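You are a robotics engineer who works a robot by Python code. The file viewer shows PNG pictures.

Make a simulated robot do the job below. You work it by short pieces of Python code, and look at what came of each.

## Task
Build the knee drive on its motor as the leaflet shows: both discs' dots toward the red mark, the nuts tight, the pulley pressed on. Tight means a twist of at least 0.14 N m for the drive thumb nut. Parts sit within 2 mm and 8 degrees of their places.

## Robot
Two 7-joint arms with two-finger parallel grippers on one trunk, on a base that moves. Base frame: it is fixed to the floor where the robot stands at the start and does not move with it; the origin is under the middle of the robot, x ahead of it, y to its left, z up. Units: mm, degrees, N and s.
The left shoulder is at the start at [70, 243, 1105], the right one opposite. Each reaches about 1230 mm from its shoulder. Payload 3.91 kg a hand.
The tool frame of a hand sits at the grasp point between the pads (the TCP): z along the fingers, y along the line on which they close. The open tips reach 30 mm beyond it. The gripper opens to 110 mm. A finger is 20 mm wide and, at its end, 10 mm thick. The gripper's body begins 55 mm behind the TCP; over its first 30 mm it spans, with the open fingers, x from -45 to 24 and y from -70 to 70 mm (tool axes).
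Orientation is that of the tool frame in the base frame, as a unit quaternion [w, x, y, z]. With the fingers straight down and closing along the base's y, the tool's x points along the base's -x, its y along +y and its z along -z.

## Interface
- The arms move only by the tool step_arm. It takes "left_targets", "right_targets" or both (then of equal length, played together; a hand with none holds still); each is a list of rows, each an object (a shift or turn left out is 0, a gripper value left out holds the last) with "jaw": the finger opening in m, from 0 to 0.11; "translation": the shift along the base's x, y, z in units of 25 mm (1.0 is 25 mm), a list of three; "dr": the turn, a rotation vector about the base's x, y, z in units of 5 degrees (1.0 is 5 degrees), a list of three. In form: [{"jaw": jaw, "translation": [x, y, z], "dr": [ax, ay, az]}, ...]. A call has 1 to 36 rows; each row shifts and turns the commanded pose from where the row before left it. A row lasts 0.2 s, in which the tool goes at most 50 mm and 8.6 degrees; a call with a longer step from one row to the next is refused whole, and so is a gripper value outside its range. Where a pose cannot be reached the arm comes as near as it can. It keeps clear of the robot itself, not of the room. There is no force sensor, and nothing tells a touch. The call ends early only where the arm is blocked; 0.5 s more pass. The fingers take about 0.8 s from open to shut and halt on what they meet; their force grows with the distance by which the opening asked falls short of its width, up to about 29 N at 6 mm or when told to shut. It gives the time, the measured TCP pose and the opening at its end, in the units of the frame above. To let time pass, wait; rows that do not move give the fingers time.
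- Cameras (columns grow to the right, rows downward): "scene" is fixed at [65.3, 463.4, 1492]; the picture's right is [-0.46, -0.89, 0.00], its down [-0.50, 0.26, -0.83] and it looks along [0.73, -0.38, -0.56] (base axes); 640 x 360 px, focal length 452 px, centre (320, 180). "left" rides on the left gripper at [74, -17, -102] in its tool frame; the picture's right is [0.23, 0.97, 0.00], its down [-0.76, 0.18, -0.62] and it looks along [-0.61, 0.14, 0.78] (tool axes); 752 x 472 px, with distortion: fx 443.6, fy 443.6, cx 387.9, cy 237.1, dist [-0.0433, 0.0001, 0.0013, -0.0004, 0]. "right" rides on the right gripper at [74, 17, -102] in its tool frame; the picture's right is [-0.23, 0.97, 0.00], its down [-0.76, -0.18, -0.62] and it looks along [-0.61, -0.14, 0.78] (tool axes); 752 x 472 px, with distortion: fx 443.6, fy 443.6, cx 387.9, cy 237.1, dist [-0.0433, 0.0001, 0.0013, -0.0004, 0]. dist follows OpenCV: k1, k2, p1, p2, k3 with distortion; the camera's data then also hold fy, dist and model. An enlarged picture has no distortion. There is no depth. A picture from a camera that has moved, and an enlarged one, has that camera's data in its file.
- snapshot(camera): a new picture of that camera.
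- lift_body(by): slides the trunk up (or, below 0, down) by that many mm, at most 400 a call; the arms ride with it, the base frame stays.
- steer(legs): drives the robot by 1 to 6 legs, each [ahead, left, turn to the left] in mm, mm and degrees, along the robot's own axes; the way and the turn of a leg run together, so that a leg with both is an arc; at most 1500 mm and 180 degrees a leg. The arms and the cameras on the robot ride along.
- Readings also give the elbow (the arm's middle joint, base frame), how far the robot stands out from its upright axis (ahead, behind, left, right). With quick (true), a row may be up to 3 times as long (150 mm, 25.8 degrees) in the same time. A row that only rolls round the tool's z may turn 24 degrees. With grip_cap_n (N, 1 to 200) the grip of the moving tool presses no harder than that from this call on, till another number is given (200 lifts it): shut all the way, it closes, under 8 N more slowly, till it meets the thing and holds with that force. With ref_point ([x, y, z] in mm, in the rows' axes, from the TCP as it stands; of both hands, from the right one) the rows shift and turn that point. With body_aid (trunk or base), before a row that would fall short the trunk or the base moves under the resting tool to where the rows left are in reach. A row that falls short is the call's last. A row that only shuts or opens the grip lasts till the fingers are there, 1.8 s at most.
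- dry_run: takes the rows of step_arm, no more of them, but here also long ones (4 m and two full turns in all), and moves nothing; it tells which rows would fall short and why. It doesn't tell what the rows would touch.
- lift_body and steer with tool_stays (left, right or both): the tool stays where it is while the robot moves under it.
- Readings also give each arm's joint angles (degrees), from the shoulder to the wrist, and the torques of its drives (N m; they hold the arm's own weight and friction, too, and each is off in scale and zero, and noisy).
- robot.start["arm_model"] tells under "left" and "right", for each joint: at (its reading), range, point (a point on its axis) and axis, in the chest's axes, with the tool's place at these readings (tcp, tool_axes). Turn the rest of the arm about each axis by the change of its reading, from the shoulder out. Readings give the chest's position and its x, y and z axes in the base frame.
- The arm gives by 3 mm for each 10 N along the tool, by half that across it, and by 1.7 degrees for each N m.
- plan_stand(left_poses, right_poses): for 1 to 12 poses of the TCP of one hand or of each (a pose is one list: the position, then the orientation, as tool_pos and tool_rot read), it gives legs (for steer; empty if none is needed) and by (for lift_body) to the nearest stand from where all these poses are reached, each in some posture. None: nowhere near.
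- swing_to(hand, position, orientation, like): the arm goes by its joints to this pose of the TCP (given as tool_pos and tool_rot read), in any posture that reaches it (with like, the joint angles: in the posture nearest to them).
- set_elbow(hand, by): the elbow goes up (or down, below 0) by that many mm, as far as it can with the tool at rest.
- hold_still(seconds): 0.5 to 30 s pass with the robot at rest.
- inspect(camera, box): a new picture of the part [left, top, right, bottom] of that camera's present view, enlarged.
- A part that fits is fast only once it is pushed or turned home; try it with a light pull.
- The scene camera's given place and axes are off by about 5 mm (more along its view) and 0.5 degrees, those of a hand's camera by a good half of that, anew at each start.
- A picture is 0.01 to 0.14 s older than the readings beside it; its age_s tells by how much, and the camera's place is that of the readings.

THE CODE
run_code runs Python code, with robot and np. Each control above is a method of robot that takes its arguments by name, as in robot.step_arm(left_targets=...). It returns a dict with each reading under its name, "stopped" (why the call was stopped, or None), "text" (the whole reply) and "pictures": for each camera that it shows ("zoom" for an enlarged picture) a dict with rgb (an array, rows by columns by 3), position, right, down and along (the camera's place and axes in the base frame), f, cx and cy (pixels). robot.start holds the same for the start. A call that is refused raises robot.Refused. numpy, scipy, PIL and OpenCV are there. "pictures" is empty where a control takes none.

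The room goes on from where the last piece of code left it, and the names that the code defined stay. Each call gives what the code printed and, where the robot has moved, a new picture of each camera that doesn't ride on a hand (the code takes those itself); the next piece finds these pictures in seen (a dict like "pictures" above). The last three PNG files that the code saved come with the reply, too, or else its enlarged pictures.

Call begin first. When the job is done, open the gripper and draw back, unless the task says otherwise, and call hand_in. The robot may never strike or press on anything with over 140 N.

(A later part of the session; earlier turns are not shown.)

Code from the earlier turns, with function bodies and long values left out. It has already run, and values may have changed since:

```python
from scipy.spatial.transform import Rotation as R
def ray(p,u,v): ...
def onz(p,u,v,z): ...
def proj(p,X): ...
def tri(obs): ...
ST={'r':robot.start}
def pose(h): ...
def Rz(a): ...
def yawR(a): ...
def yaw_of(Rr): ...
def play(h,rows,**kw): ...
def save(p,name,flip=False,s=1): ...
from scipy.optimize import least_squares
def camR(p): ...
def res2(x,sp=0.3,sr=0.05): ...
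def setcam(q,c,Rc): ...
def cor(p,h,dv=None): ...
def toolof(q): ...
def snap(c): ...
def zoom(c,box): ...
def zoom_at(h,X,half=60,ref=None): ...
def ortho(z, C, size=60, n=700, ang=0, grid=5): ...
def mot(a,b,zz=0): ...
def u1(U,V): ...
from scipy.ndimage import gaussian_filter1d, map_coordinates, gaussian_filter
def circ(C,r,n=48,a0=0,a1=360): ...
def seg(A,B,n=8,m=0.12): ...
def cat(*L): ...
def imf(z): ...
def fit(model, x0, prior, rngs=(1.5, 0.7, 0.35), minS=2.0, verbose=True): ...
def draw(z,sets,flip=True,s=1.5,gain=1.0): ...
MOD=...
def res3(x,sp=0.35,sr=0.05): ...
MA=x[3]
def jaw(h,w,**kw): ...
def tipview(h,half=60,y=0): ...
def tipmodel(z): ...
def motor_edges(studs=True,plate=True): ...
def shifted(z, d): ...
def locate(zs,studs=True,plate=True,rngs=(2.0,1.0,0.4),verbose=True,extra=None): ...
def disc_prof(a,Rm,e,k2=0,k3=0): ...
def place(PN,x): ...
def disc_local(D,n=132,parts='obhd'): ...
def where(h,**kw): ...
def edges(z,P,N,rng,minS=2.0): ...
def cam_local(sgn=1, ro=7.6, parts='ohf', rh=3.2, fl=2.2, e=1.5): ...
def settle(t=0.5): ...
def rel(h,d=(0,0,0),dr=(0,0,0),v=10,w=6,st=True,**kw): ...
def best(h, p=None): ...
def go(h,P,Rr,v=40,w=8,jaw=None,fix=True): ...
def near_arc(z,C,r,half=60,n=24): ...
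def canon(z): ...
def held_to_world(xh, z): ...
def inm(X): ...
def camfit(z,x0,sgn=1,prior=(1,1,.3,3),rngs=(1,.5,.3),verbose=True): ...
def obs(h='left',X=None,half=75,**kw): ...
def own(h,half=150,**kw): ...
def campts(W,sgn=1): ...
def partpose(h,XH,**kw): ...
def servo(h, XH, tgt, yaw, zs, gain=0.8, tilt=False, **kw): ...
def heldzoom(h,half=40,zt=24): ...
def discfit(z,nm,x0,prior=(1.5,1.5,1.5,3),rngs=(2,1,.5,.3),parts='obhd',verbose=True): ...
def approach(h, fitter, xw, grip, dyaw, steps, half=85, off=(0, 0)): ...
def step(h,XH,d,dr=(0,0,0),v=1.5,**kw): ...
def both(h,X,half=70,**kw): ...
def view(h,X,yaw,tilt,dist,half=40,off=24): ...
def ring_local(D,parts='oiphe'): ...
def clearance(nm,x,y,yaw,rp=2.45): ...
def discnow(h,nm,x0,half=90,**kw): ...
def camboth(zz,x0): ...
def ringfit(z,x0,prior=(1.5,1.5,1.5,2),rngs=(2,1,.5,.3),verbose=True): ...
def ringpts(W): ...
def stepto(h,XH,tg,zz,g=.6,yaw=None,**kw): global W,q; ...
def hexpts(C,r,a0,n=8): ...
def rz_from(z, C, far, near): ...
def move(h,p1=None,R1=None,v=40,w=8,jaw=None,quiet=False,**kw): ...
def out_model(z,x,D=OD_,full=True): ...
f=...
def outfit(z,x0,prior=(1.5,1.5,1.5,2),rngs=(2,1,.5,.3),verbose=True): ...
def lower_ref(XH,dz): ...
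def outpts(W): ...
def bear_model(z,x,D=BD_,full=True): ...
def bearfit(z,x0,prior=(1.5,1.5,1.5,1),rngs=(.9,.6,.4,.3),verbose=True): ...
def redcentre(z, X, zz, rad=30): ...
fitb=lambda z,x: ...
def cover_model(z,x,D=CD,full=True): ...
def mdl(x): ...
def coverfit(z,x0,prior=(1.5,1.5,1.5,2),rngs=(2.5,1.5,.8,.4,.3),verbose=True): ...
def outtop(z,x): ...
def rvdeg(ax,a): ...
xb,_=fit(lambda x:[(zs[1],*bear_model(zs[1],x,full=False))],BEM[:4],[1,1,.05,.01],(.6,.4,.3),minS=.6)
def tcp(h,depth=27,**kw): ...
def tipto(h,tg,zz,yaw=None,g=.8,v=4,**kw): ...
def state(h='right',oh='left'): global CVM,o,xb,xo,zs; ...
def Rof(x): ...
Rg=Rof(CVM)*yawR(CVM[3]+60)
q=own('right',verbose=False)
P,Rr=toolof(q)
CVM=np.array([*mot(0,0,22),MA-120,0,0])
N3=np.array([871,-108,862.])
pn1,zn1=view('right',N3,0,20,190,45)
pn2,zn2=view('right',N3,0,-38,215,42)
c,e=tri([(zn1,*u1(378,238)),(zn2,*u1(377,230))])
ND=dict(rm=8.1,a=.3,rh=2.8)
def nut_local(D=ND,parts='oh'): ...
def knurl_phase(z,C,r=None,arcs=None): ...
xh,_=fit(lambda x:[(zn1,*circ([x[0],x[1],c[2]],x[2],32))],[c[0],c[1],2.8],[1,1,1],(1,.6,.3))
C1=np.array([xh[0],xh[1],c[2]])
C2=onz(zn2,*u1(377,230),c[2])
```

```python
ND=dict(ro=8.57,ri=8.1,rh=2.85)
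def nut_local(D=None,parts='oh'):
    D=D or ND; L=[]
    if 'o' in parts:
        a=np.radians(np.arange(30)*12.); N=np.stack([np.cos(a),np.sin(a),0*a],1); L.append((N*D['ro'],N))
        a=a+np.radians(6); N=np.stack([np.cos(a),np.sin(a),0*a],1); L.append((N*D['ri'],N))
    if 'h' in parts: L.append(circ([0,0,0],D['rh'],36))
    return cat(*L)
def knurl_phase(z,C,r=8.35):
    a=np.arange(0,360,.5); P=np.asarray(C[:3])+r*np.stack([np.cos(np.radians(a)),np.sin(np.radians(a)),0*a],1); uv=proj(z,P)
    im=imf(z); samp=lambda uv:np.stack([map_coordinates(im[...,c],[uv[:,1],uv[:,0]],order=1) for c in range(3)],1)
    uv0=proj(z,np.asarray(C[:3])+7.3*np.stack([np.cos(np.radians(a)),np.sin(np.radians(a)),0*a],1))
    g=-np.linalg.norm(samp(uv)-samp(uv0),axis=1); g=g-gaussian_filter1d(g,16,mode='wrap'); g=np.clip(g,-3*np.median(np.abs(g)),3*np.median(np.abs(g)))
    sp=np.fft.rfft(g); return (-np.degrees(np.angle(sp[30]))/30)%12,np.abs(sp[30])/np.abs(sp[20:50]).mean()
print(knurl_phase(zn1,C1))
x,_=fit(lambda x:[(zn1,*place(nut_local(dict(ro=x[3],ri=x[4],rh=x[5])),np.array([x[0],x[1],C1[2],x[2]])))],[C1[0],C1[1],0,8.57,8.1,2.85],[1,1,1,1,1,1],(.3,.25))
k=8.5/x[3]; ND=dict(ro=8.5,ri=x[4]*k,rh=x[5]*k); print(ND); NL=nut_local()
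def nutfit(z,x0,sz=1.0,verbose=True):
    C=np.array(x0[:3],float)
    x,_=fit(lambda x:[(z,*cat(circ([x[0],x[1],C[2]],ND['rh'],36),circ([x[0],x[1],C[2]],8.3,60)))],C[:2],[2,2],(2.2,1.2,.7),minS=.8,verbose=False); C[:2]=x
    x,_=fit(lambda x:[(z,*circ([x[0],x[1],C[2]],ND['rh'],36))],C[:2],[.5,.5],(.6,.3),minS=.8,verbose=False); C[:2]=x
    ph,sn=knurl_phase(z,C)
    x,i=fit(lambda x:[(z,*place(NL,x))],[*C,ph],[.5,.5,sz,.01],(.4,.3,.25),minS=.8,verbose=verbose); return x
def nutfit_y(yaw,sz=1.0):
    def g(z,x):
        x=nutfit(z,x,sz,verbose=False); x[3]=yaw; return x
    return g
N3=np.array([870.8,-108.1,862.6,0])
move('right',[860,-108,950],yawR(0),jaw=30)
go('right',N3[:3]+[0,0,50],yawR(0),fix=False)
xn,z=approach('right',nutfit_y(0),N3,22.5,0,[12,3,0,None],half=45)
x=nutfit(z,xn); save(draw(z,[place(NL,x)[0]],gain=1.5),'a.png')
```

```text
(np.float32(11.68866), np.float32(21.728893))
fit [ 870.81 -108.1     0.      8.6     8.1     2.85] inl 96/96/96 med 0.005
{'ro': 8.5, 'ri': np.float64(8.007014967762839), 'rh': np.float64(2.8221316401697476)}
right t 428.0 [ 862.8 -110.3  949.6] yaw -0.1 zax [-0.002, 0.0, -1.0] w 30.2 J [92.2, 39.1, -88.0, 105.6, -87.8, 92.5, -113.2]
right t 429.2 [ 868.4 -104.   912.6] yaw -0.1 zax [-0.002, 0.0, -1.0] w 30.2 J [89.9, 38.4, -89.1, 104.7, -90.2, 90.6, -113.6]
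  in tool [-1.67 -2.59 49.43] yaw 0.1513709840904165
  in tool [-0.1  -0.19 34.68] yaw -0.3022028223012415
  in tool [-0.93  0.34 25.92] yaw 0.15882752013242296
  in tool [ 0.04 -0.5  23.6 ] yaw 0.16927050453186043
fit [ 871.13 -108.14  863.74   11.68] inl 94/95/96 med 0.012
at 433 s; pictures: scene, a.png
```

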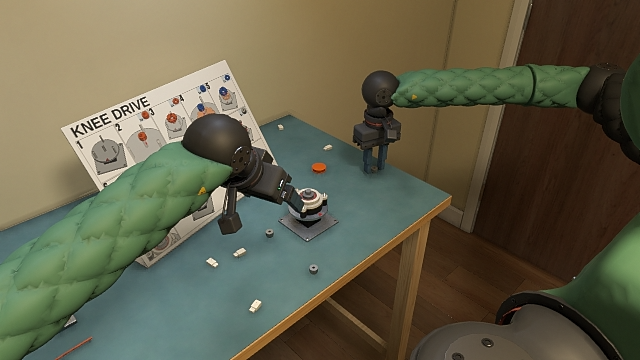

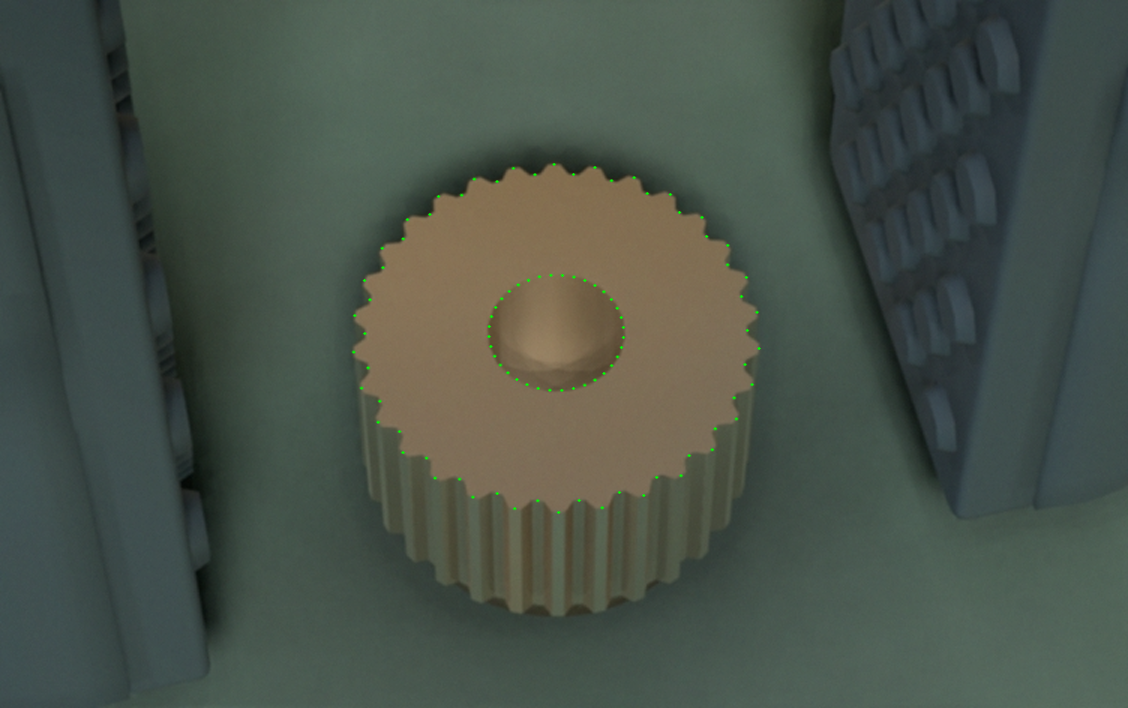

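```python
jaw('right',0,grip_cap_n=18); settle()
rel('right',(0,0,25),v=10)
zc=heldzoom('right',45)
XH=np.array([*nutfit(zc,[0,.3,-23.3]),0,0]); save(draw(zc,[place(NL,XH)[0]],gain=1.5),'a.png')
STUD={n:np.array(MOD[n][:2],float) for n in 'ABC'}
def cover_edges(): 
    P,N=cover_model({'position':mot(0,0,500)+[1,0,0]},CVM,full=False); return P,N
EX=cat(cover_edges(),bear_model({'position':mot(0,0,500)+[1,0,0]},xb,full=False))
yw=70
T=mot(*STUD['C'],58)-Rz(yw).apply(XH[:3])
move('right',[840,-60,T[2]+10],yawR(20))
go('right',T,yawR(yw),fix=False)
XH[3]=0
W,q=servo('right',XH,STUD['C'],yw-MA,[52,47],tilt=True,extra=EX,rngs=(3,1.5,.8,.4))
o=obs('left',X=mot(0,0,20),half=65,extra=EX)
def nutpts(W): return np.vstack([circ(W[:3],8.5,40)[0],circ(W[:3]-[0,0,9],8.5,40)[0],circ(W[:3]-[0,0,12],7,30)[0]])
save(draw(q,[motor_edges()[0],nutpts(W),EX[0]]),'b.png'); save(draw(o,[motor_edges()[0],nutpts(W)],gain=1.3),'c.png')
```

```text
right width 15.7
fit [  0.66   0.29 -22.99  11.68] inl 83/89/96 med 0.026
right t 437.7 [844.3 -61.8 986.5] yaw 20.5 zax [0.0, -0.002, -1.0] w 15.7 J [94.6, 35.2, -86.8, 106.2, -85.1, 94.4, -129.2]
right t 440.0 [756.8  95.5 975.3] yaw 69.6 zax [-0.007, 0.003, -1.0] w 15.7 J [93.1, 21.3, -85.8, 109.2, -85.7, 93.9, -161.6]
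at [-19.52 -31.6   58.37] yaw err 0.26 tilt [0.04 0.25]
at [-18.37 -31.12  51.03] yaw err -0.23 tilt [-0.05  0.26]
at [-18.56 -31.23  47.32] yaw err 0.39 tilt [ 0.03 -0.38]
fit [ 0.61  1.02 -0.83  0.05  0.05  0.11] inl 385/516/666 med 0.047
at 443 s; pictures: scene, a.png, b.png, c.png
```

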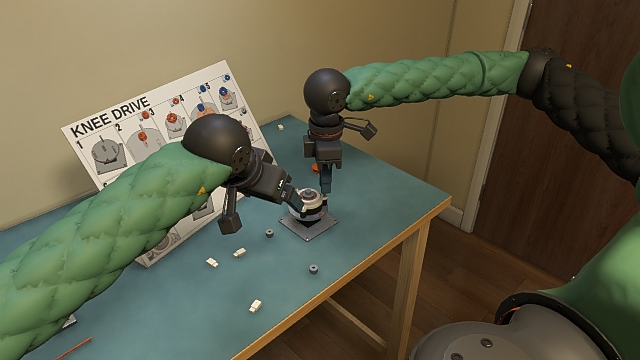

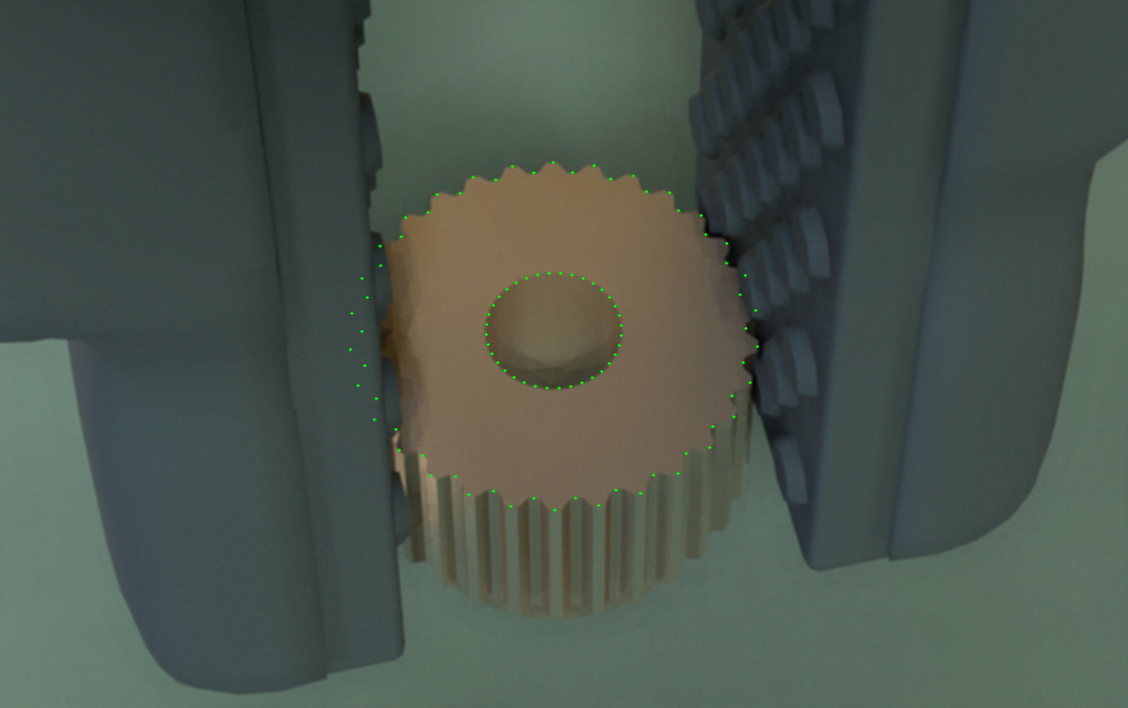

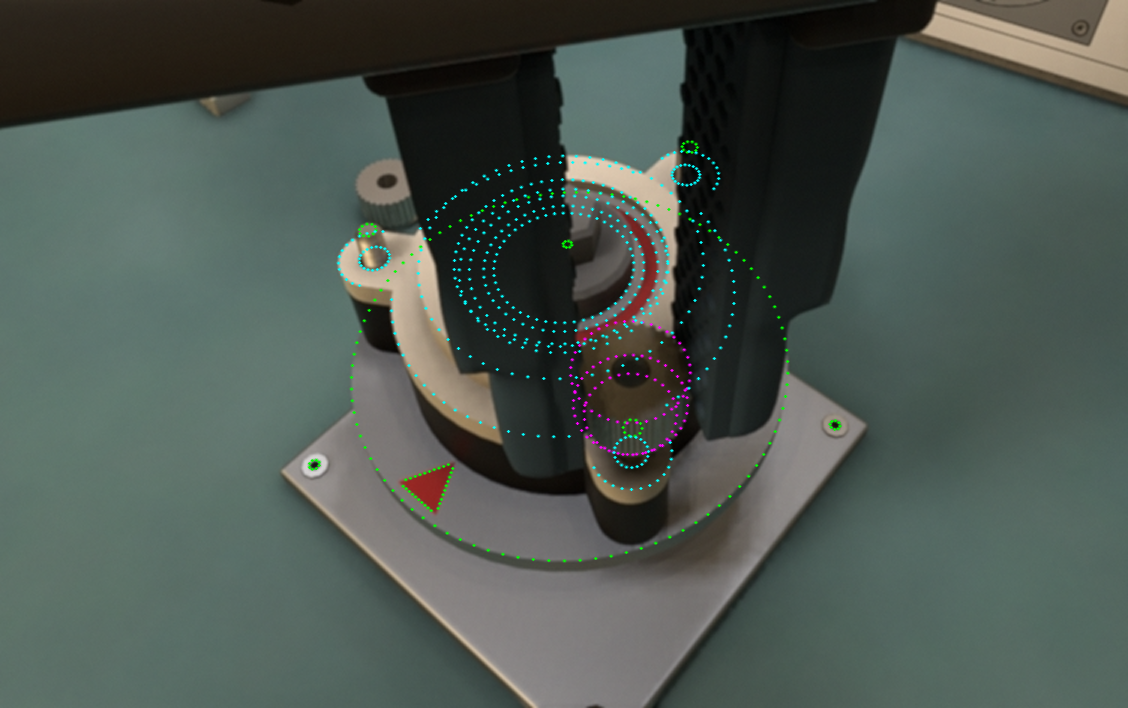

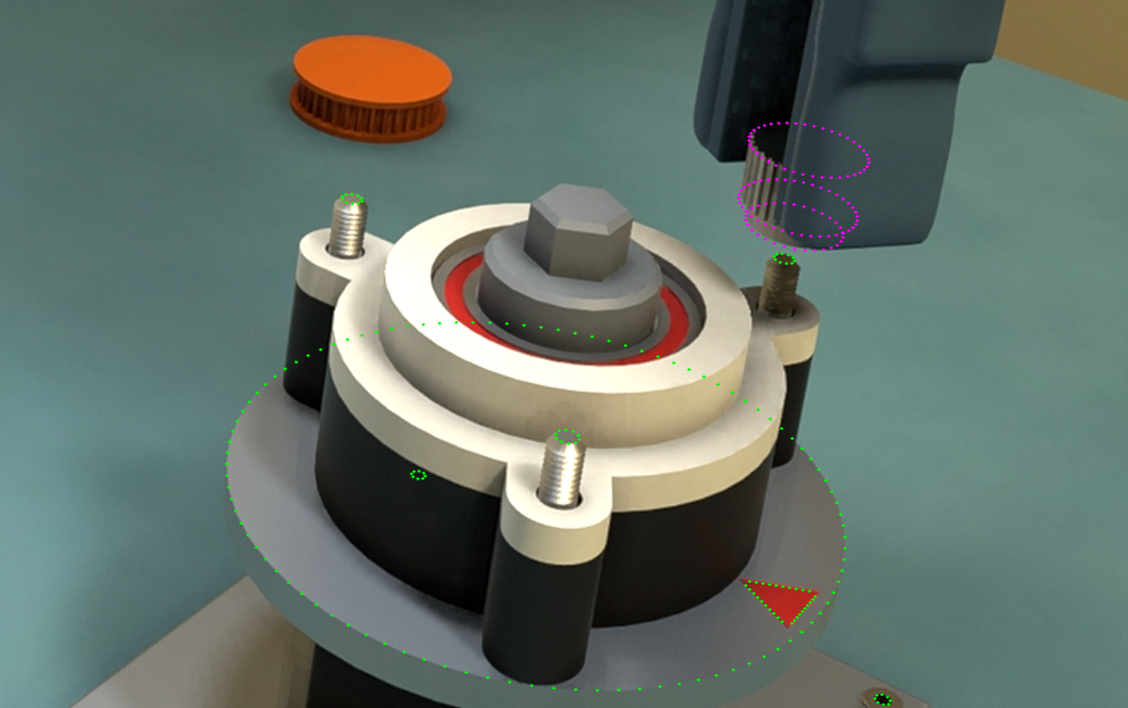

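```python
for zz in [44.5,42.8]: stepto('right',XH,STUD['C'],zz,g=.7,extra=EX)
for zz in [40.5,38.5]:
    stepto('right',XH,STUD['C'],zz,g=.5,extra=EX); print(ST['r']['right_joint torques'])
zc=heldzoom('right',45); X2=nutfit(zc,XH)
o=obs('left',X=mot(0,0,20),half=55,extra=EX); save(draw(o,[nutpts(W)],gain=1.3),'c.png')
```

```text
step [ 0.39  0.03 -2.82] -> [-17.87 -30.85  44.49] yaw 52.87 tilt [ 0.01 -0.35]
step [-0.09 -0.23 -1.69] -> [-18.11 -31.38  42.35] yaw 52.87 tilt [ 0.06 -0.39]
step [ 0.05  0.1  -1.85] -> [-17.97 -31.61  41.01] yaw 52.88 tilt [ 0.09 -0.34]
[49.92, 1.92, 20.94, -4.6, -0.07, 0.55, -0.48]
step [-0.01  0.22 -2.51] -> [-17.64 -31.12  38.24] yaw 52.87 tilt [ 0.06 -0.34]
[49.97, 2.14, 21.79, -4.76, -0.18, 0.51, -0.37]
fit [  0.65   0.3  -23.01  11.66] inl 85/89/96 med 0.037
fit [ 0.52  0.85 -0.8   0.03  0.04  0.1 ] inl 356/471/666 med 0.050
at 448 s; pictures: scene, c.png
```

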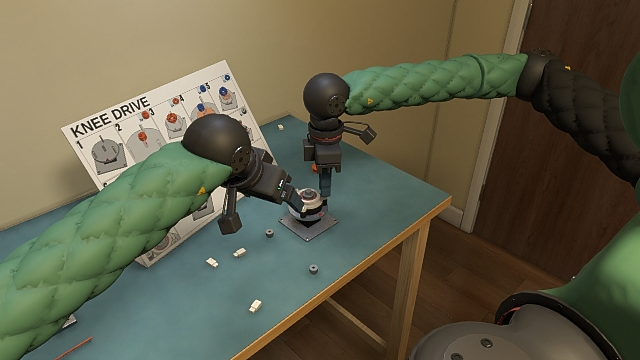

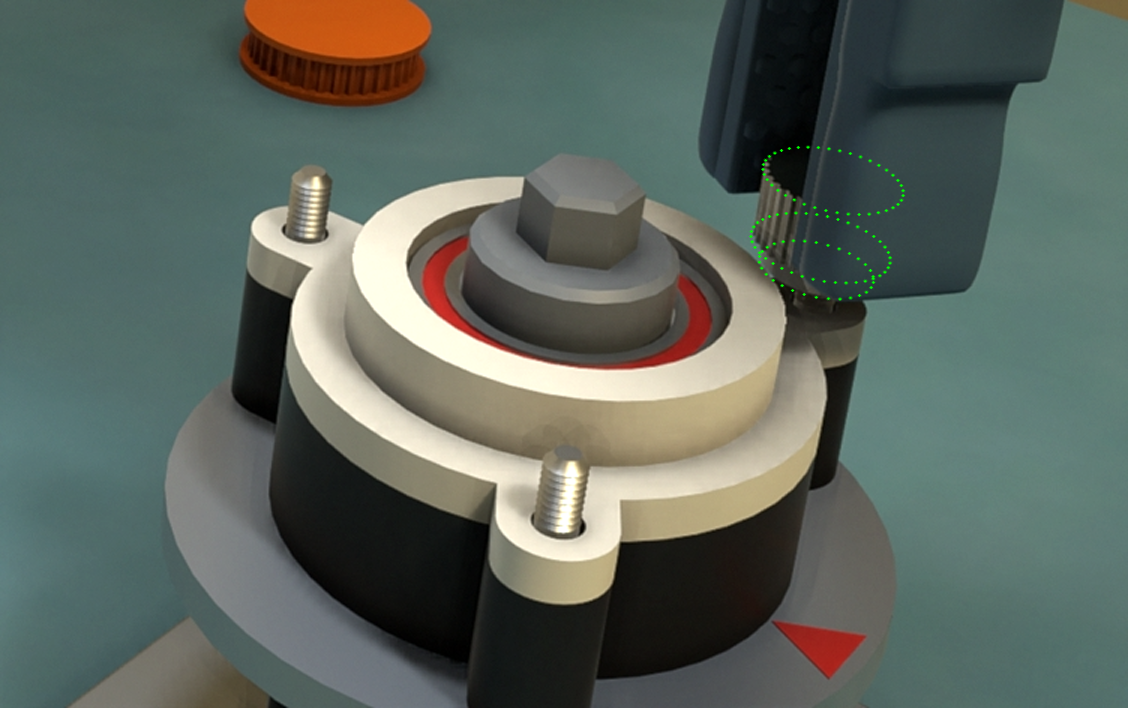

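```python
jaw('right',23); settle()
def nutnow(h,oh,n,z0,pic=True,sz=1.5):
    X=mot(*STUD[n],z0)
    zs=both(h,X,45,extra=EX,verbose=False)
    # nut sits on the stud's axis: search its height along that axis, then refine
    bst=None
    for zz in np.arange(33,41,1.0):
        P,N=cat(circ(mot(*STUD[n],zz),ND['rh'],36),circ(mot(*STUD[n],zz),8.25,40))
        E,nn,ok,sc=edges(zs[1],P,N,.45,1.5); s_=ok[:36].sum()*2+ok[36:].sum()
        if bst is None or s_>bst[0]: bst=(s_,zz)
    x=nutfit(zs[1],mot(*STUD[n],bst[1]),sz,verbose=False)
    o_,d=ray(zs[1],*proj(zs[1],x[:3])[0]); S=mot(*STUD[n],0); t=((S-o_)[:2]@d[:2])/(d[:2]@d[:2]); Xa=o_+t*d
    P,Rr=toolof(zs[1]); tip=inm(P+Rr.apply([0,0,29.5]))
    print('nut',n,'fit',inm(x)-[*STUD[n],0],'on-axis z %.2f'%inm(Xa)[2],'phase %.2f'%((x[3]-MA)%12),'| tip',tip-[*STUD[n],0],'yaw %.1f'%yaw_of(Rr))
    if pic:
        save(draw(zs[1],[place(NL,x)[0]],gain=1.6),'a.png')
        o=obs(oh,X=mot(0,0,20),half=55,extra=EX,verbose=False); oz=zoom_at(oh,mot(*STUD[n],28),40); setcam(oz,o['position'],camR(o))
        save(draw(oz,[nutpts(Xa)],gain=1.5),'c.png')
    return inm(Xa)[2],x,tip
nz,x,tip=nutnow('right','left','C',37)
```

```text
right width 22.4
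nut C fit [-0.16  0.12 37.14] on-axis z 37.08 phase 4.89 | tip [ 0.   -0.97 31.76] yaw 69.6
at 449 s; pictures: scene, a.png, c.png
```

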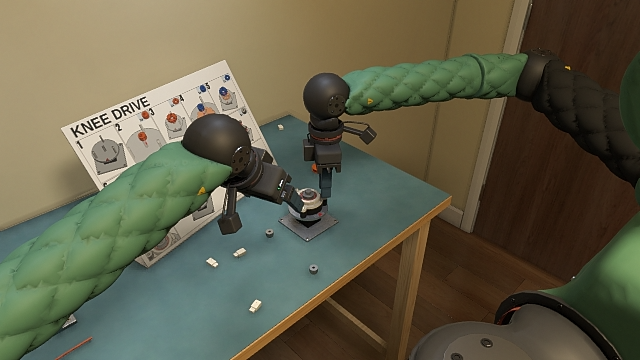

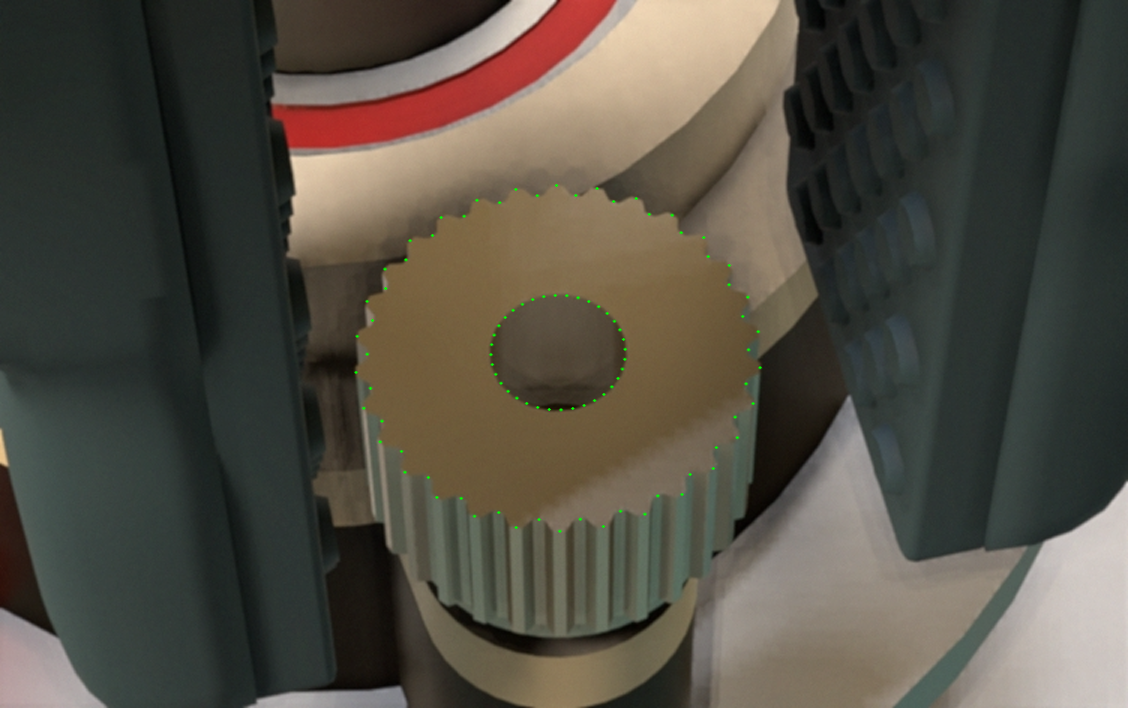

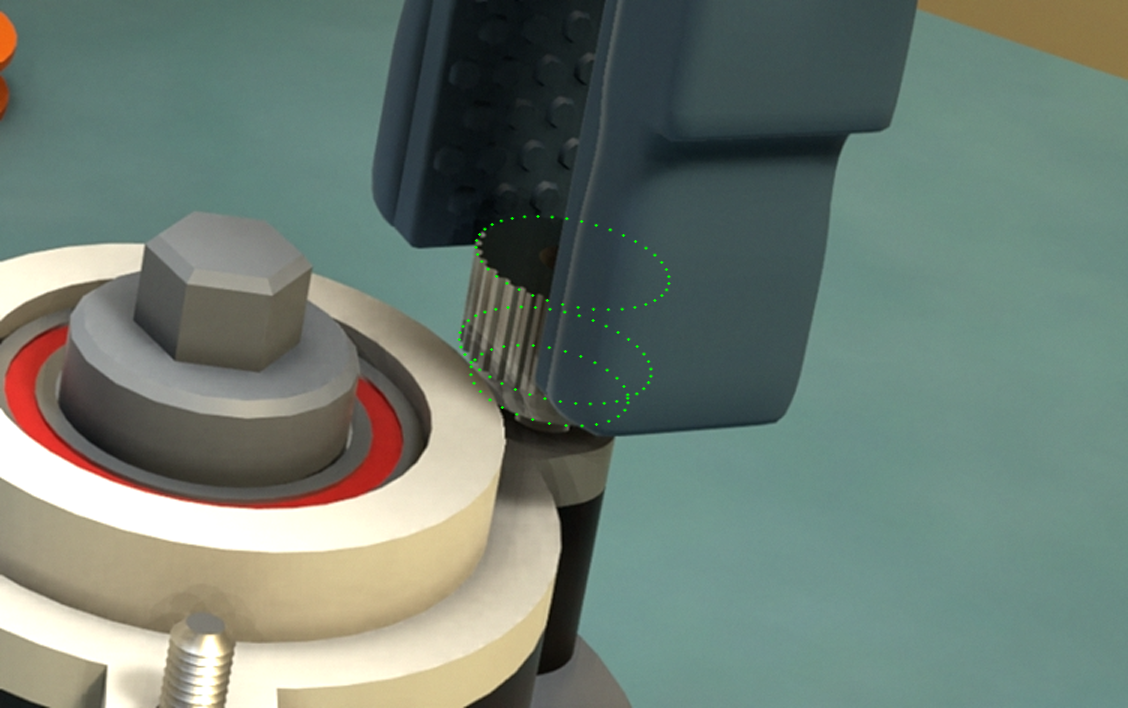

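```python
def roll(h,ang,dz=0,per=8):
    n=int(np.ceil(abs(ang)/per)); rows=[{'translation':[0,0,dz/n/25],'dr':[0,0,ang/n/5]} for i in range(n)]
    return play(h,rows)
def tq(h,n=1):
    v=[]
    for i in range(n): settle(); v.append(ST['r'][h+'_joint torques'][6])
    return np.round(v,2)
def centre(h,n,zz,tol=.45,ztol=.45,tries=4):
    for i in range(tries+1):
        q=own(h,verbose=False,extra=EX); P,Rr=toolof(q); m=inm(P+Rr.apply([0,0,29.5]))-[*STUD[n],0]
        if (np.linalg.norm(m[:2])<tol and abs(m[2]-zz)<ztol) or i==tries: break
        rel(h,Rz(MA).apply([-.7*m[0],-.7*m[1],(zz-m[2])*(.75 if abs(zz-m[2])<2 else .95)]),v=3)
    print('  centre',m,'tilt',np.round(np.degrees(Rr.apply([0,0,1])[:2]),2),'tries',i); return m
def inhand(h,zt):
    zc=heldzoom(h,45,zt); x=nutfit(zc,[0,0,-zt],verbose=False); return x,zc
centre('right','C',32.5)
jaw('right',0,grip_cap_n=16); print(tq('right',4))
x0h,zc=inhand('right',24.9); print('in hand',x0h)
rel('right',(0,0,-.6))
for k in range(4):
    roll('right',-80,-.18); t=tq('right',2); xh,zc=inhand('right',24.9); m,yw,q=tcp('right',29.5,extra=EX); print(k,t,'in hand',xh,'tip',m-[*STUD['C'],0],yw, ST['r']['right_joint angles'][6],ST['r']['right_width'])
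nz,x,tip=nutnow('right','left','C',36.5)
```

```text
centre [-0.19 -0.06 32.55] tilt [ 0.19 -0.06] tries 1
right width 15.9
[-0.39 -0.51 -0.51 -0.53]
in hand [ -0.17   0.3  -24.5    0.28]
0 [-0.35 -0.39] in hand [  0.56   0.23 -23.71   0.63] tip [-0.35 -0.11 30.61] -27.19255457355368 -81.3 15.9
1 [-0.53 -0.45] in hand [  0.83   0.25 -24.4    1.03] tip [-0.32  0.53 31.02] -107.15564262321314 -1.7 15.9
2 [-0.31 -0.3 ] in hand [  0.2    0.35 -23.51   1.03] tip [-0.14 -2.34 31.21] -186.83408456699823 78.3 15.9
3 [-0.49 -0.33] in hand [  0.26   0.27 -24.21   1.68] tip [ 0.17 -0.12 31.02] 92.80322907718562 158.1 15.9
nut C fit [-0.09  0.11 36.36] on-axis z 36.51 phase 10.56 | tip [ 0.21 -0.12 31.03] yaw 109.6
at 468 s; pictures: scene, a.png, c.png
```

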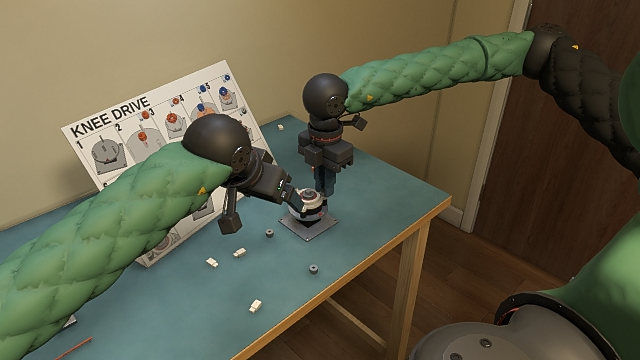

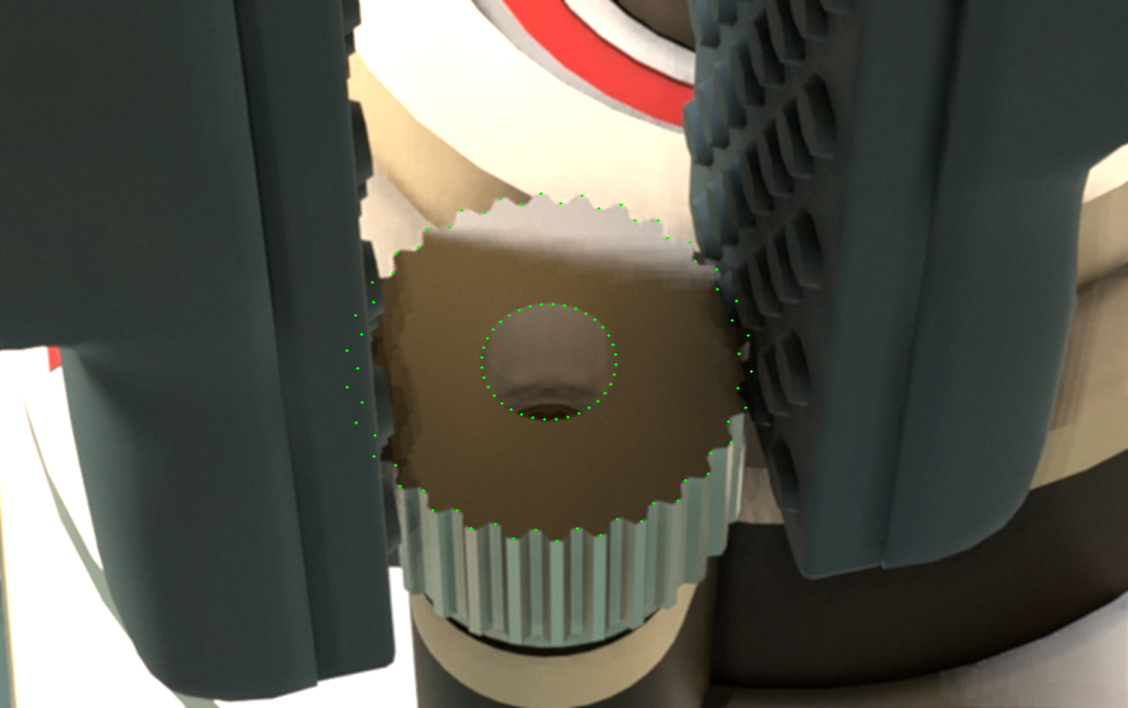

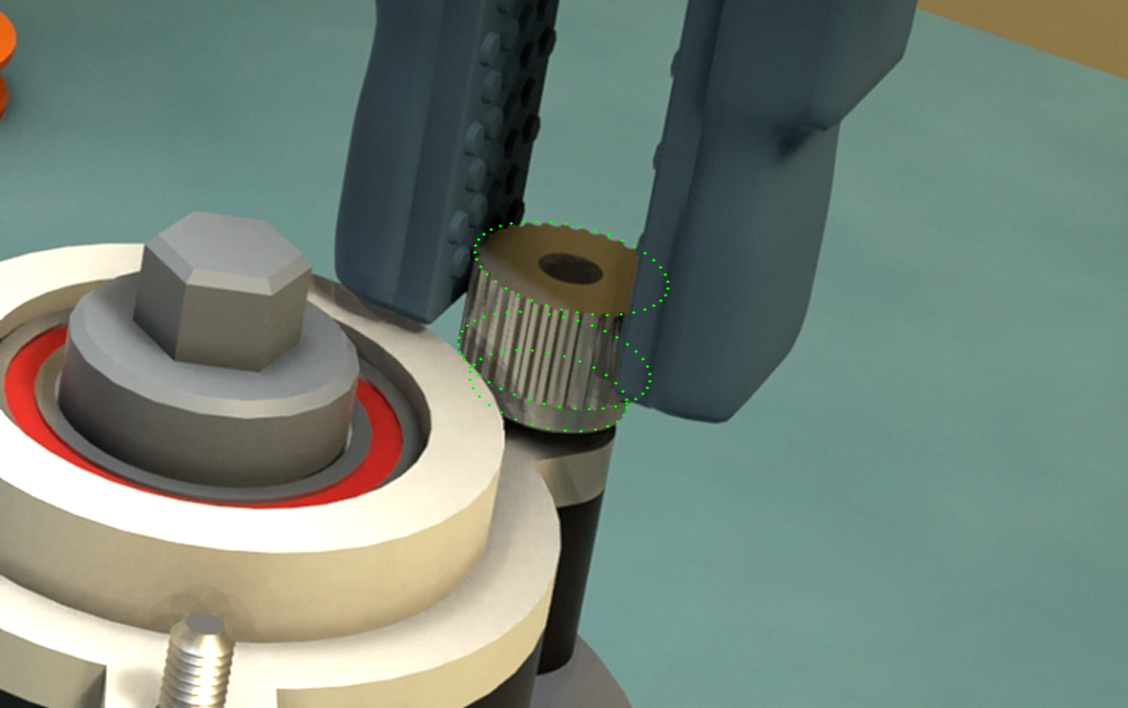

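```python
def rewind(h,n,ang,ztip):
    jaw(h,22.5); rel(h,(0,0,7),v=4,st=False); roll(h,ang); settle()
    centre(h,n,ztip+3,tol=.6,ztol=1,tries=2); return centre(h,n,ztip)
def stroke(h,oh,n,nz,ang=320,cap=16,parts=2,pic=False):
    jaw(h,0,grip_cap_n=cap); settle()
    zt=29.5-(nz-32.2); x0h,_=inhand(h,zt)
    for k in range(parts):
        roll(h,-ang/parts,-.8*ang/360/parts); t=tq(h,2); xh,zc=inhand(h,zt); print('  ',k,'tq',t,'slip %.1f'%((xh[3]-x0h[3]+6)%12-6),'in hand',xh[:3],'j7',ST['r'][h+'_joint angles'][6])
    return nutnow(h,oh,n,nz-.8*ang/360,pic)[0]
for i in range(2):
    rewind('right','C',320,32.2)
    nz,x,tip=nutnow('right','left','C',nz,False)
    nz=stroke('right','left','C',nz,pic=i==1)
```

```text
right width 24.7
  centre [ 0.07  0.3  35.67] tilt [ 0.07 -0.09] tries 1
  centre [-0.4  -0.35 32.25] tilt [ 0.07 -0.13] tries 4
nut C fit [-0.15  0.12 36.5 ] on-axis z 36.44 phase 10.52 | tip [-0.44 -0.37 32.27] yaw 69.8
right width 15.9
   0 tq [-0.45 -0.48] slip -1.9 in hand [  0.02   0.32 -25.52] j7 -1.7
   1 tq [-0.35 -0.41] slip -2.2 in hand [  0.15   0.26 -26.01] j7 157.7
nut C fit [-0.11  0.05 35.67] on-axis z 35.73 phase 10.41 | tip [ 0.23  0.23 31.73] yaw 109.8
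right width 22.5
  centre [ 0.27 -0.46 35.29] tilt [ 0.17 -0.14] tries 1
  centre [ 0.44 -0.02 34.51] tilt [ 0.16 -0.14] tries 4
nut C fit [ 0.11  0.99 32.3 ] on-axis z 33.52 phase 9.34 | tip [ 0.88  1.01 30.61] yaw 69.2
right width 15.7
   0 tq [-0.32 -0.32] slip -3.2 in hand [  0.23   0.5  -28.29] j7 -2.2
   1 tq [-0.39 -0.47] slip 3.2 in hand [ -2.13  -0.36 -28.14] j7 157.5
nut C fit [-0.45 -0.74 31.97] on-axis z 30.58 phase 7.63 | tip [ 0.42 -0.12 35.09] yaw 110.0
at 524 s; pictures: scene, a.png, c.png
```

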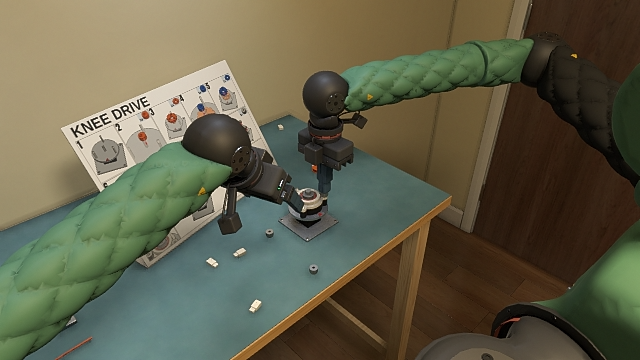

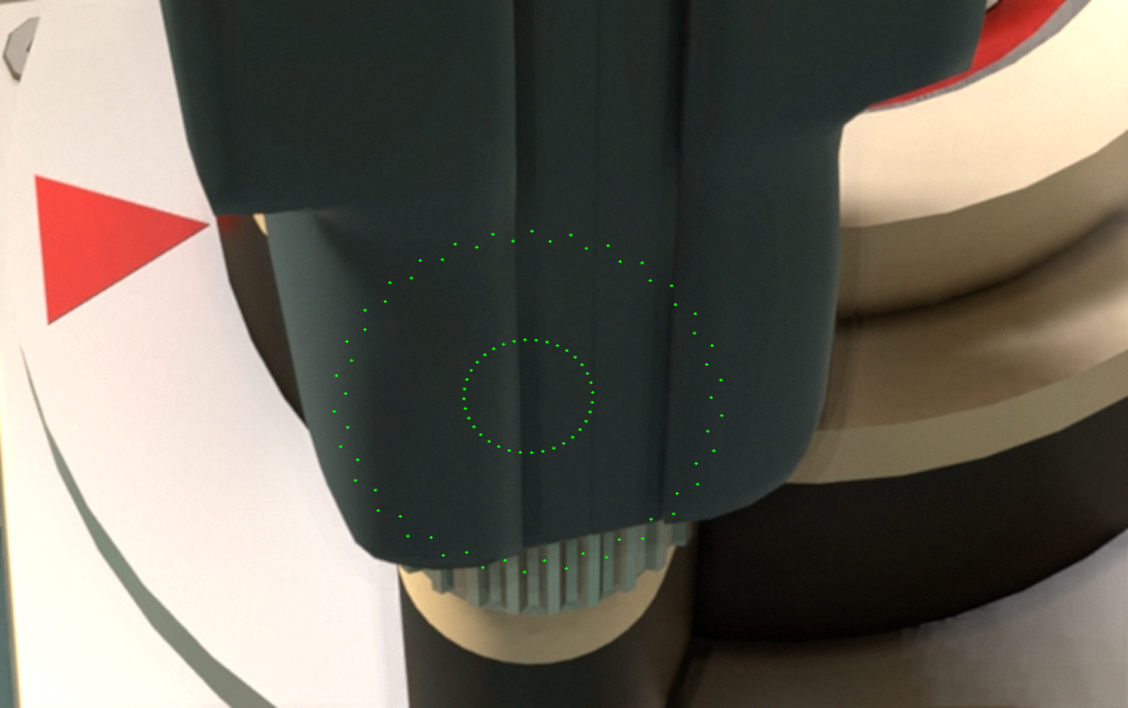

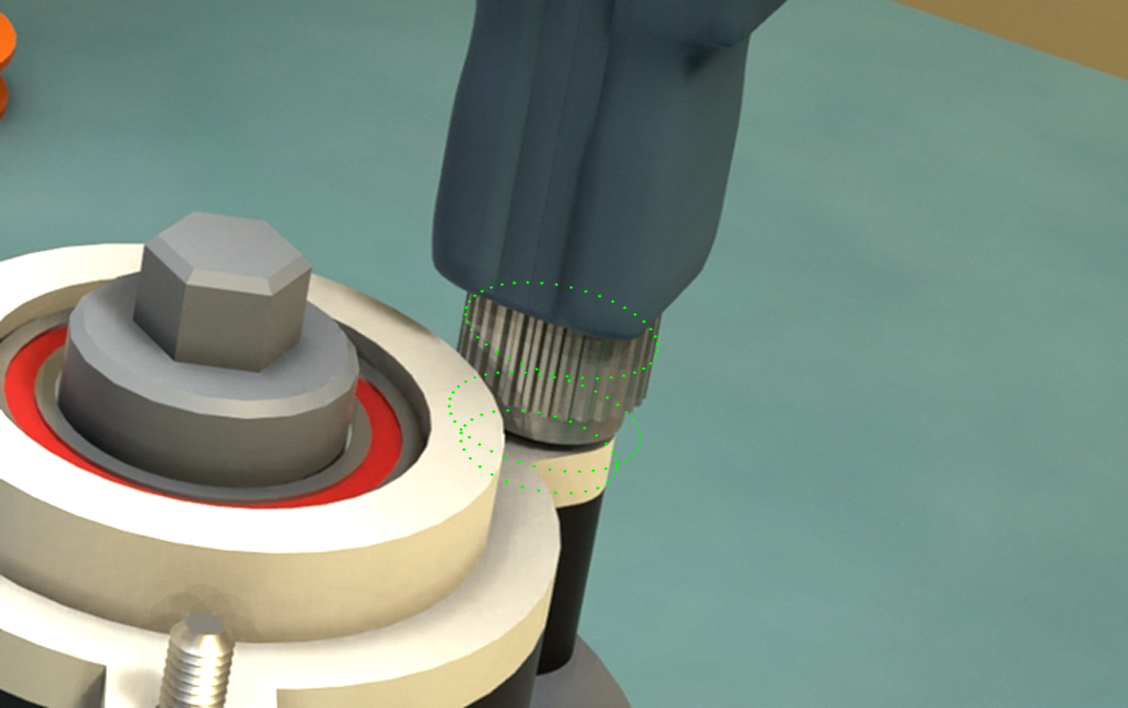

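```python
jaw('right',23); rel('right',(0,0,6),v=4)
NUTZ={'C':35.5}; PULLEY=[False]
def visible(z,P):
    c=z['position']; d=c-P; L=np.linalg.norm(d,axis=1)[:,None]; t=np.arange(1.0,125,0.8)
    Q=P[:,None]+(d/L)[:,None]*t[None,:,None]; Qf=Q.reshape(-1,3)
    M=Rz(-MA).apply(Qf-mot(0,0)); r=np.hypot(M[:,0],M[:,1]); zz=M[:,2]
    hit=((r<42.6)&(zz>-6)&(zz<-.3))|((r<30.6)&(zz>0)&(zz<21.7))|((r<24.6)&(r>19.1)&(zz<29.7)&(zz>0))|((r<11.7)&(zz<34.7)&(zz>0))|((r<6.2)&(zz<42.7)&(zz>0))
    if PULLEY[0]: hit|=(r<17.5)&(zz>35)&(zz<PULLEY[0]-.3)
    for n in 'ABC':
        rr=np.hypot(M[:,0]-STUD[n][0],M[:,1]-STUD[n][1]); hit|=((rr<6.2)&(zz>0)&(zz<21.7))|((rr<2.4)&(zz>0)&(zz<29))
        if n in NUTZ: hit|=(rr<8.6)&(zz>22.3)&(zz<NUTZ[n]-.3)
    for h in ['left','right']:
        Pt,Rr=toolof(z) if z['hand']==h else pose(h); w=ST['r'][h+'_width']/2
        Tl=Rr.inv().apply(Qf-Pt); ay=np.abs(Tl[:,1])
        hit|=(np.abs(Tl[:,0])<11)&(ay>w-1)&(((ay<w+11.5)&(Tl[:,2]<30.7)&(Tl[:,2]>0))|((ay<w+17.5)&(Tl[:,2]<13)&(Tl[:,2]>-56)))
        hit|=(Tl[:,2]<-50)&(Tl[:,2]>-90)&(Tl[:,0]>-46)&(Tl[:,0]<25)&(ay<72)
    return ~hit.reshape(len(P),-1).any(1)
def all_edges():
    L=[motor_edges(),cover_edges()]
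    if not PULLEY[0]: L+=[hexpts(mot(0,0,43),6,MA-29.6,5)]
    for s in [(1,1),(1,-1),(-1,-1),(-1,1)]: L.append(circ(mot(42*s[0],42*s[1],-38.3),3.35,14))
    return cat(*L)
def locate(zs,studs=True,plate=True,rngs=(2.0,1.0,0.5,.35),verbose=True,extra=None):
    one=isinstance(zs,dict); zs=[zs] if one else zs
    for z in zs: imf(z)
    P,N=all_edges(); v=visible(zs[0],P); P,N=P[v],N[v]
    res=[]
    for rg in [rngs,(1.0,.5,.35),(3,2,1,.5,.35)]:
        d,info=fit(lambda d:[(shifted(z,d),P,N) for z in zs],np.zeros(6),[1.2,1.2,1.2,.07,.07,.15],rg,verbose=False); res.append((info['inl'],info['n'],d))
        if info['inl']>.72*info['n']: break
    k,n_,d=max(res,key=lambda r:r[0]); ST['q']=(k,n_)
    if verbose or k<.6*n_: print('   locate',d,k,n_)
    out=[shifted(z,d) for z in zs]
    return (out[0] if one else out),d
roll('right',320); settle()
for i in range(2):
    q=own('right'); P,Rr=toolof(q); print(inm(P+Rr.apply([0,0,29.5]))-[*STUD['C'],0])
Pv=all_edges()[0]; save(draw(q,[Pv[visible(q,Pv)]],gain=1.3),'b.png')
nz,x,tip=nutnow('right','left','C',35.5)
```

```text
right width 22.9
   locate [-0.12 -0.93 -0.33 -0.08 -0.14  0.09] 142 218
[-0.36 -0.43 40.83]
   locate [-0.14 -0.89 -0.3  -0.07 -0.14  0.1 ] 144 218
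[-0.35 -0.43 40.82]
nut C fit [-0.19  0.03 35.48] on-axis z 35.26 phase 2.90 | tip [-0.36 -0.46 40.82] yaw 69.6
at 536 s; pictures: scene, b.png, a.png, c.png
```

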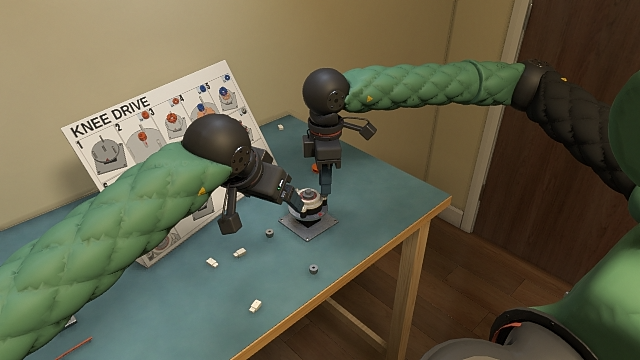

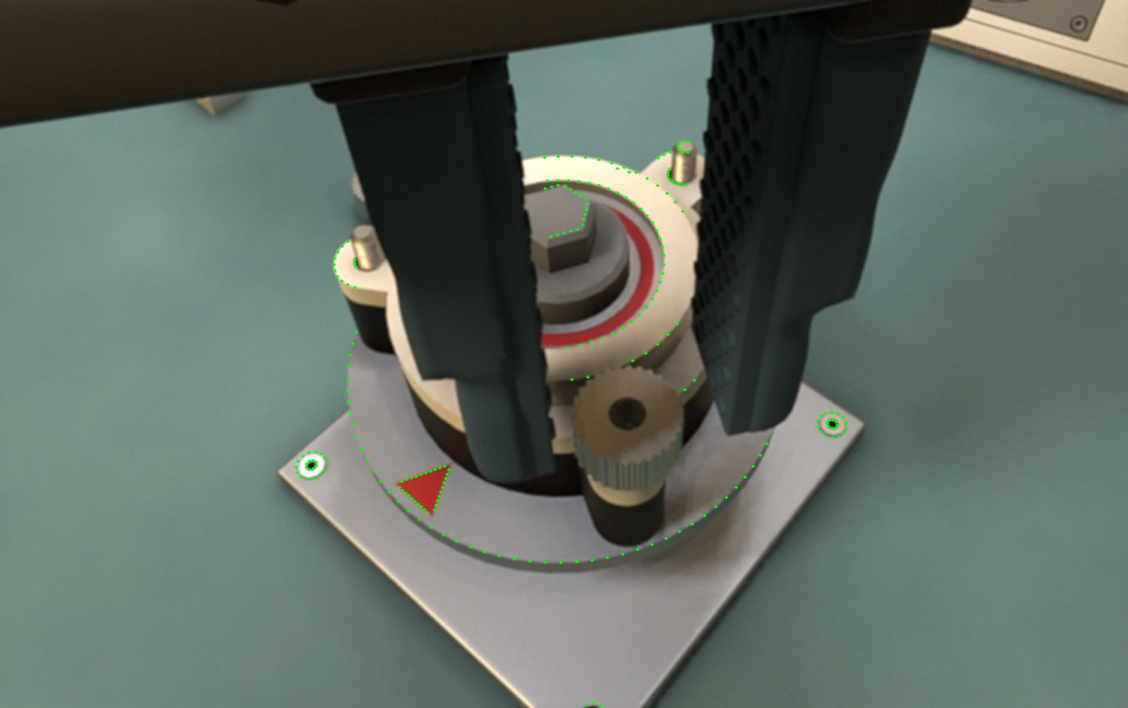

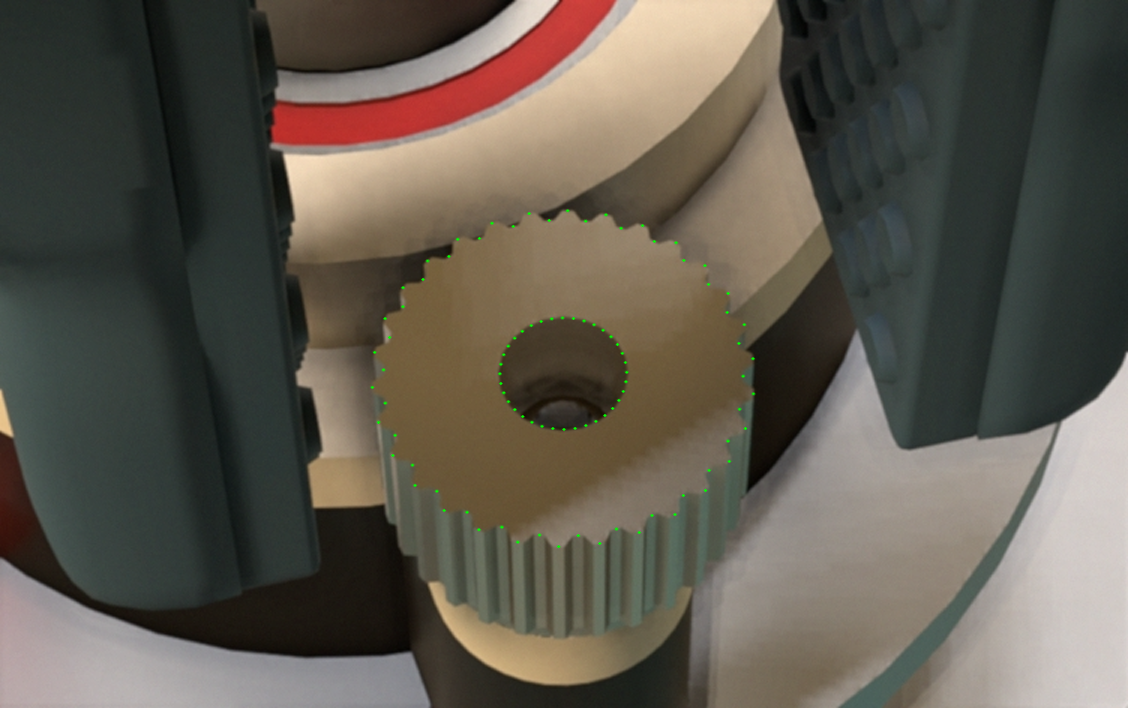

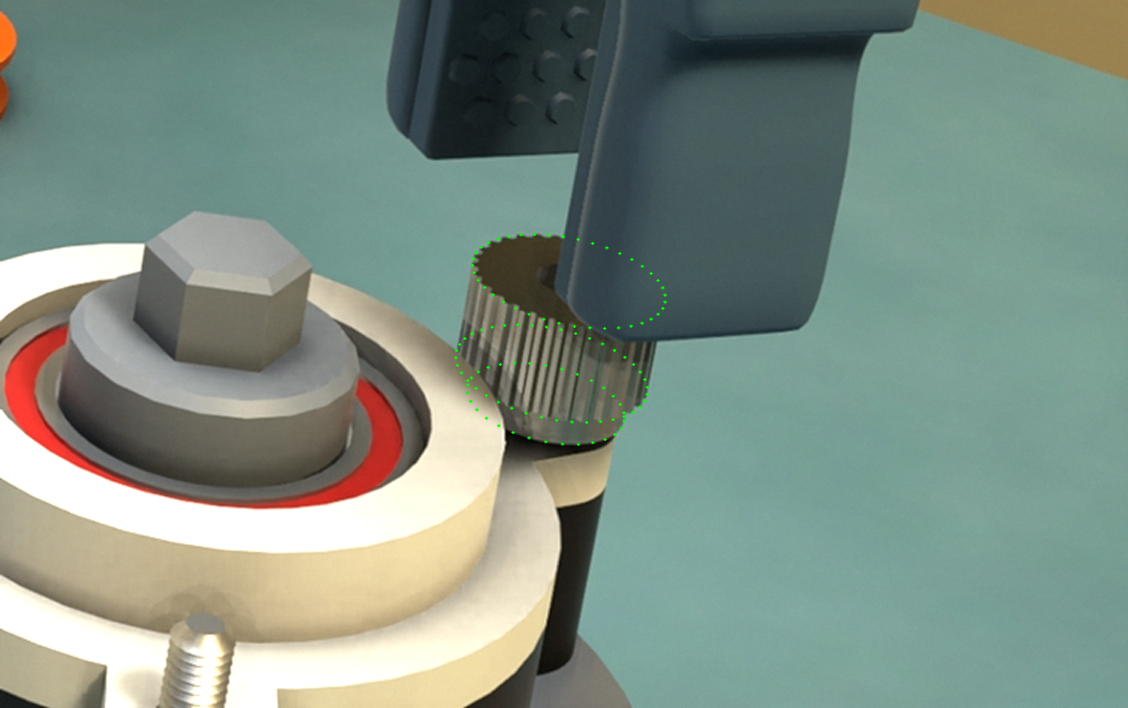

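```python
def centre(h,n,zz,tol=.5,ztol=.4,tries=4):
    for i in range(tries+1):
        q=own(h,verbose=False); P,Rr=toolof(q); m=inm(P+Rr.apply([0,0,29.5]))-[*STUD[n],0]
        if (np.linalg.norm(m[:2])<tol and abs(m[2]-zz)<ztol) or i==tries: break
        rel(h,Rz(MA).apply([-.6*m[0],-.6*m[1],(zz-m[2])*(.7 if abs(zz-m[2])<2 else .95)]),v=3)
    print('  centre',m,'tilt',np.round(np.degrees(Rr.apply([0,0,1])[:2]),2),'tries',i,ST['q']); return m
def stroke(h,oh,n,nz,tipz,ang=320,cap=16,parts=2,pic=False,close=True):
    if close: jaw(h,0,grip_cap_n=cap); settle()
    zt=29.5-(nz-tipz); x0h,_=inhand(h,zt); print('   start in hand',x0h)
    if x0h[2]<-27.6: print('too shallow'); return nz
    for k in range(parts):
        roll(h,-ang/parts,-.8*ang/360/parts); t=tq(h,2); xh,zc=inhand(h,zt); sl=(xh[3]-x0h[3]+6)%12-6; x0h=xh
        print('  ',k,'tq',t,'slip %.1f'%sl,'in hand',xh[:3],'j7',ST['r'][h+'_joint angles'][6],'w',ST['r'][h+'_width'])
        if ST['r'][h+'_width']<14: break
    nz=nutnow(h,oh,n,nz-.8*ang/360,pic)[0]; NUTZ[n]=nz; return nz
m=centre('right','C',31.6)
nz=stroke('right','left','C',35.3,m[2],parts=4,pic=True)
```

```text
centre [-0.23 -0.29 31.42] tilt [ 0.02 -0.08] tries 2 (127, 188)
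right width 15.9
   start in hand [  0.12   0.38 -26.06  10.12]
   0 tq [-0.5  -0.44] slip 0.8 in hand [  0.38   0.37 -26.22] j7 -81.7 w 15.9
   1 tq [-0.3  -0.41] slip 1.0 in hand [  0.45   0.32 -26.54] j7 -1.8 w 15.9
   2 tq [-0.43 -0.35] slip 0.5 in hand [ -0.17   0.4  -25.68] j7 77.9 w 15.9
   3 tq [-0.47 -0.43] slip 0.7 in hand [  0.14   0.29 -26.42] j7 157.6 w 15.9
nut C fit [-0.13  0.16 34.52] on-axis z 34.74 phase 9.97 | tip [ 0.19  0.09 31.37] yaw 109.6
at 553 s; pictures: scene, a.png, c.png
```

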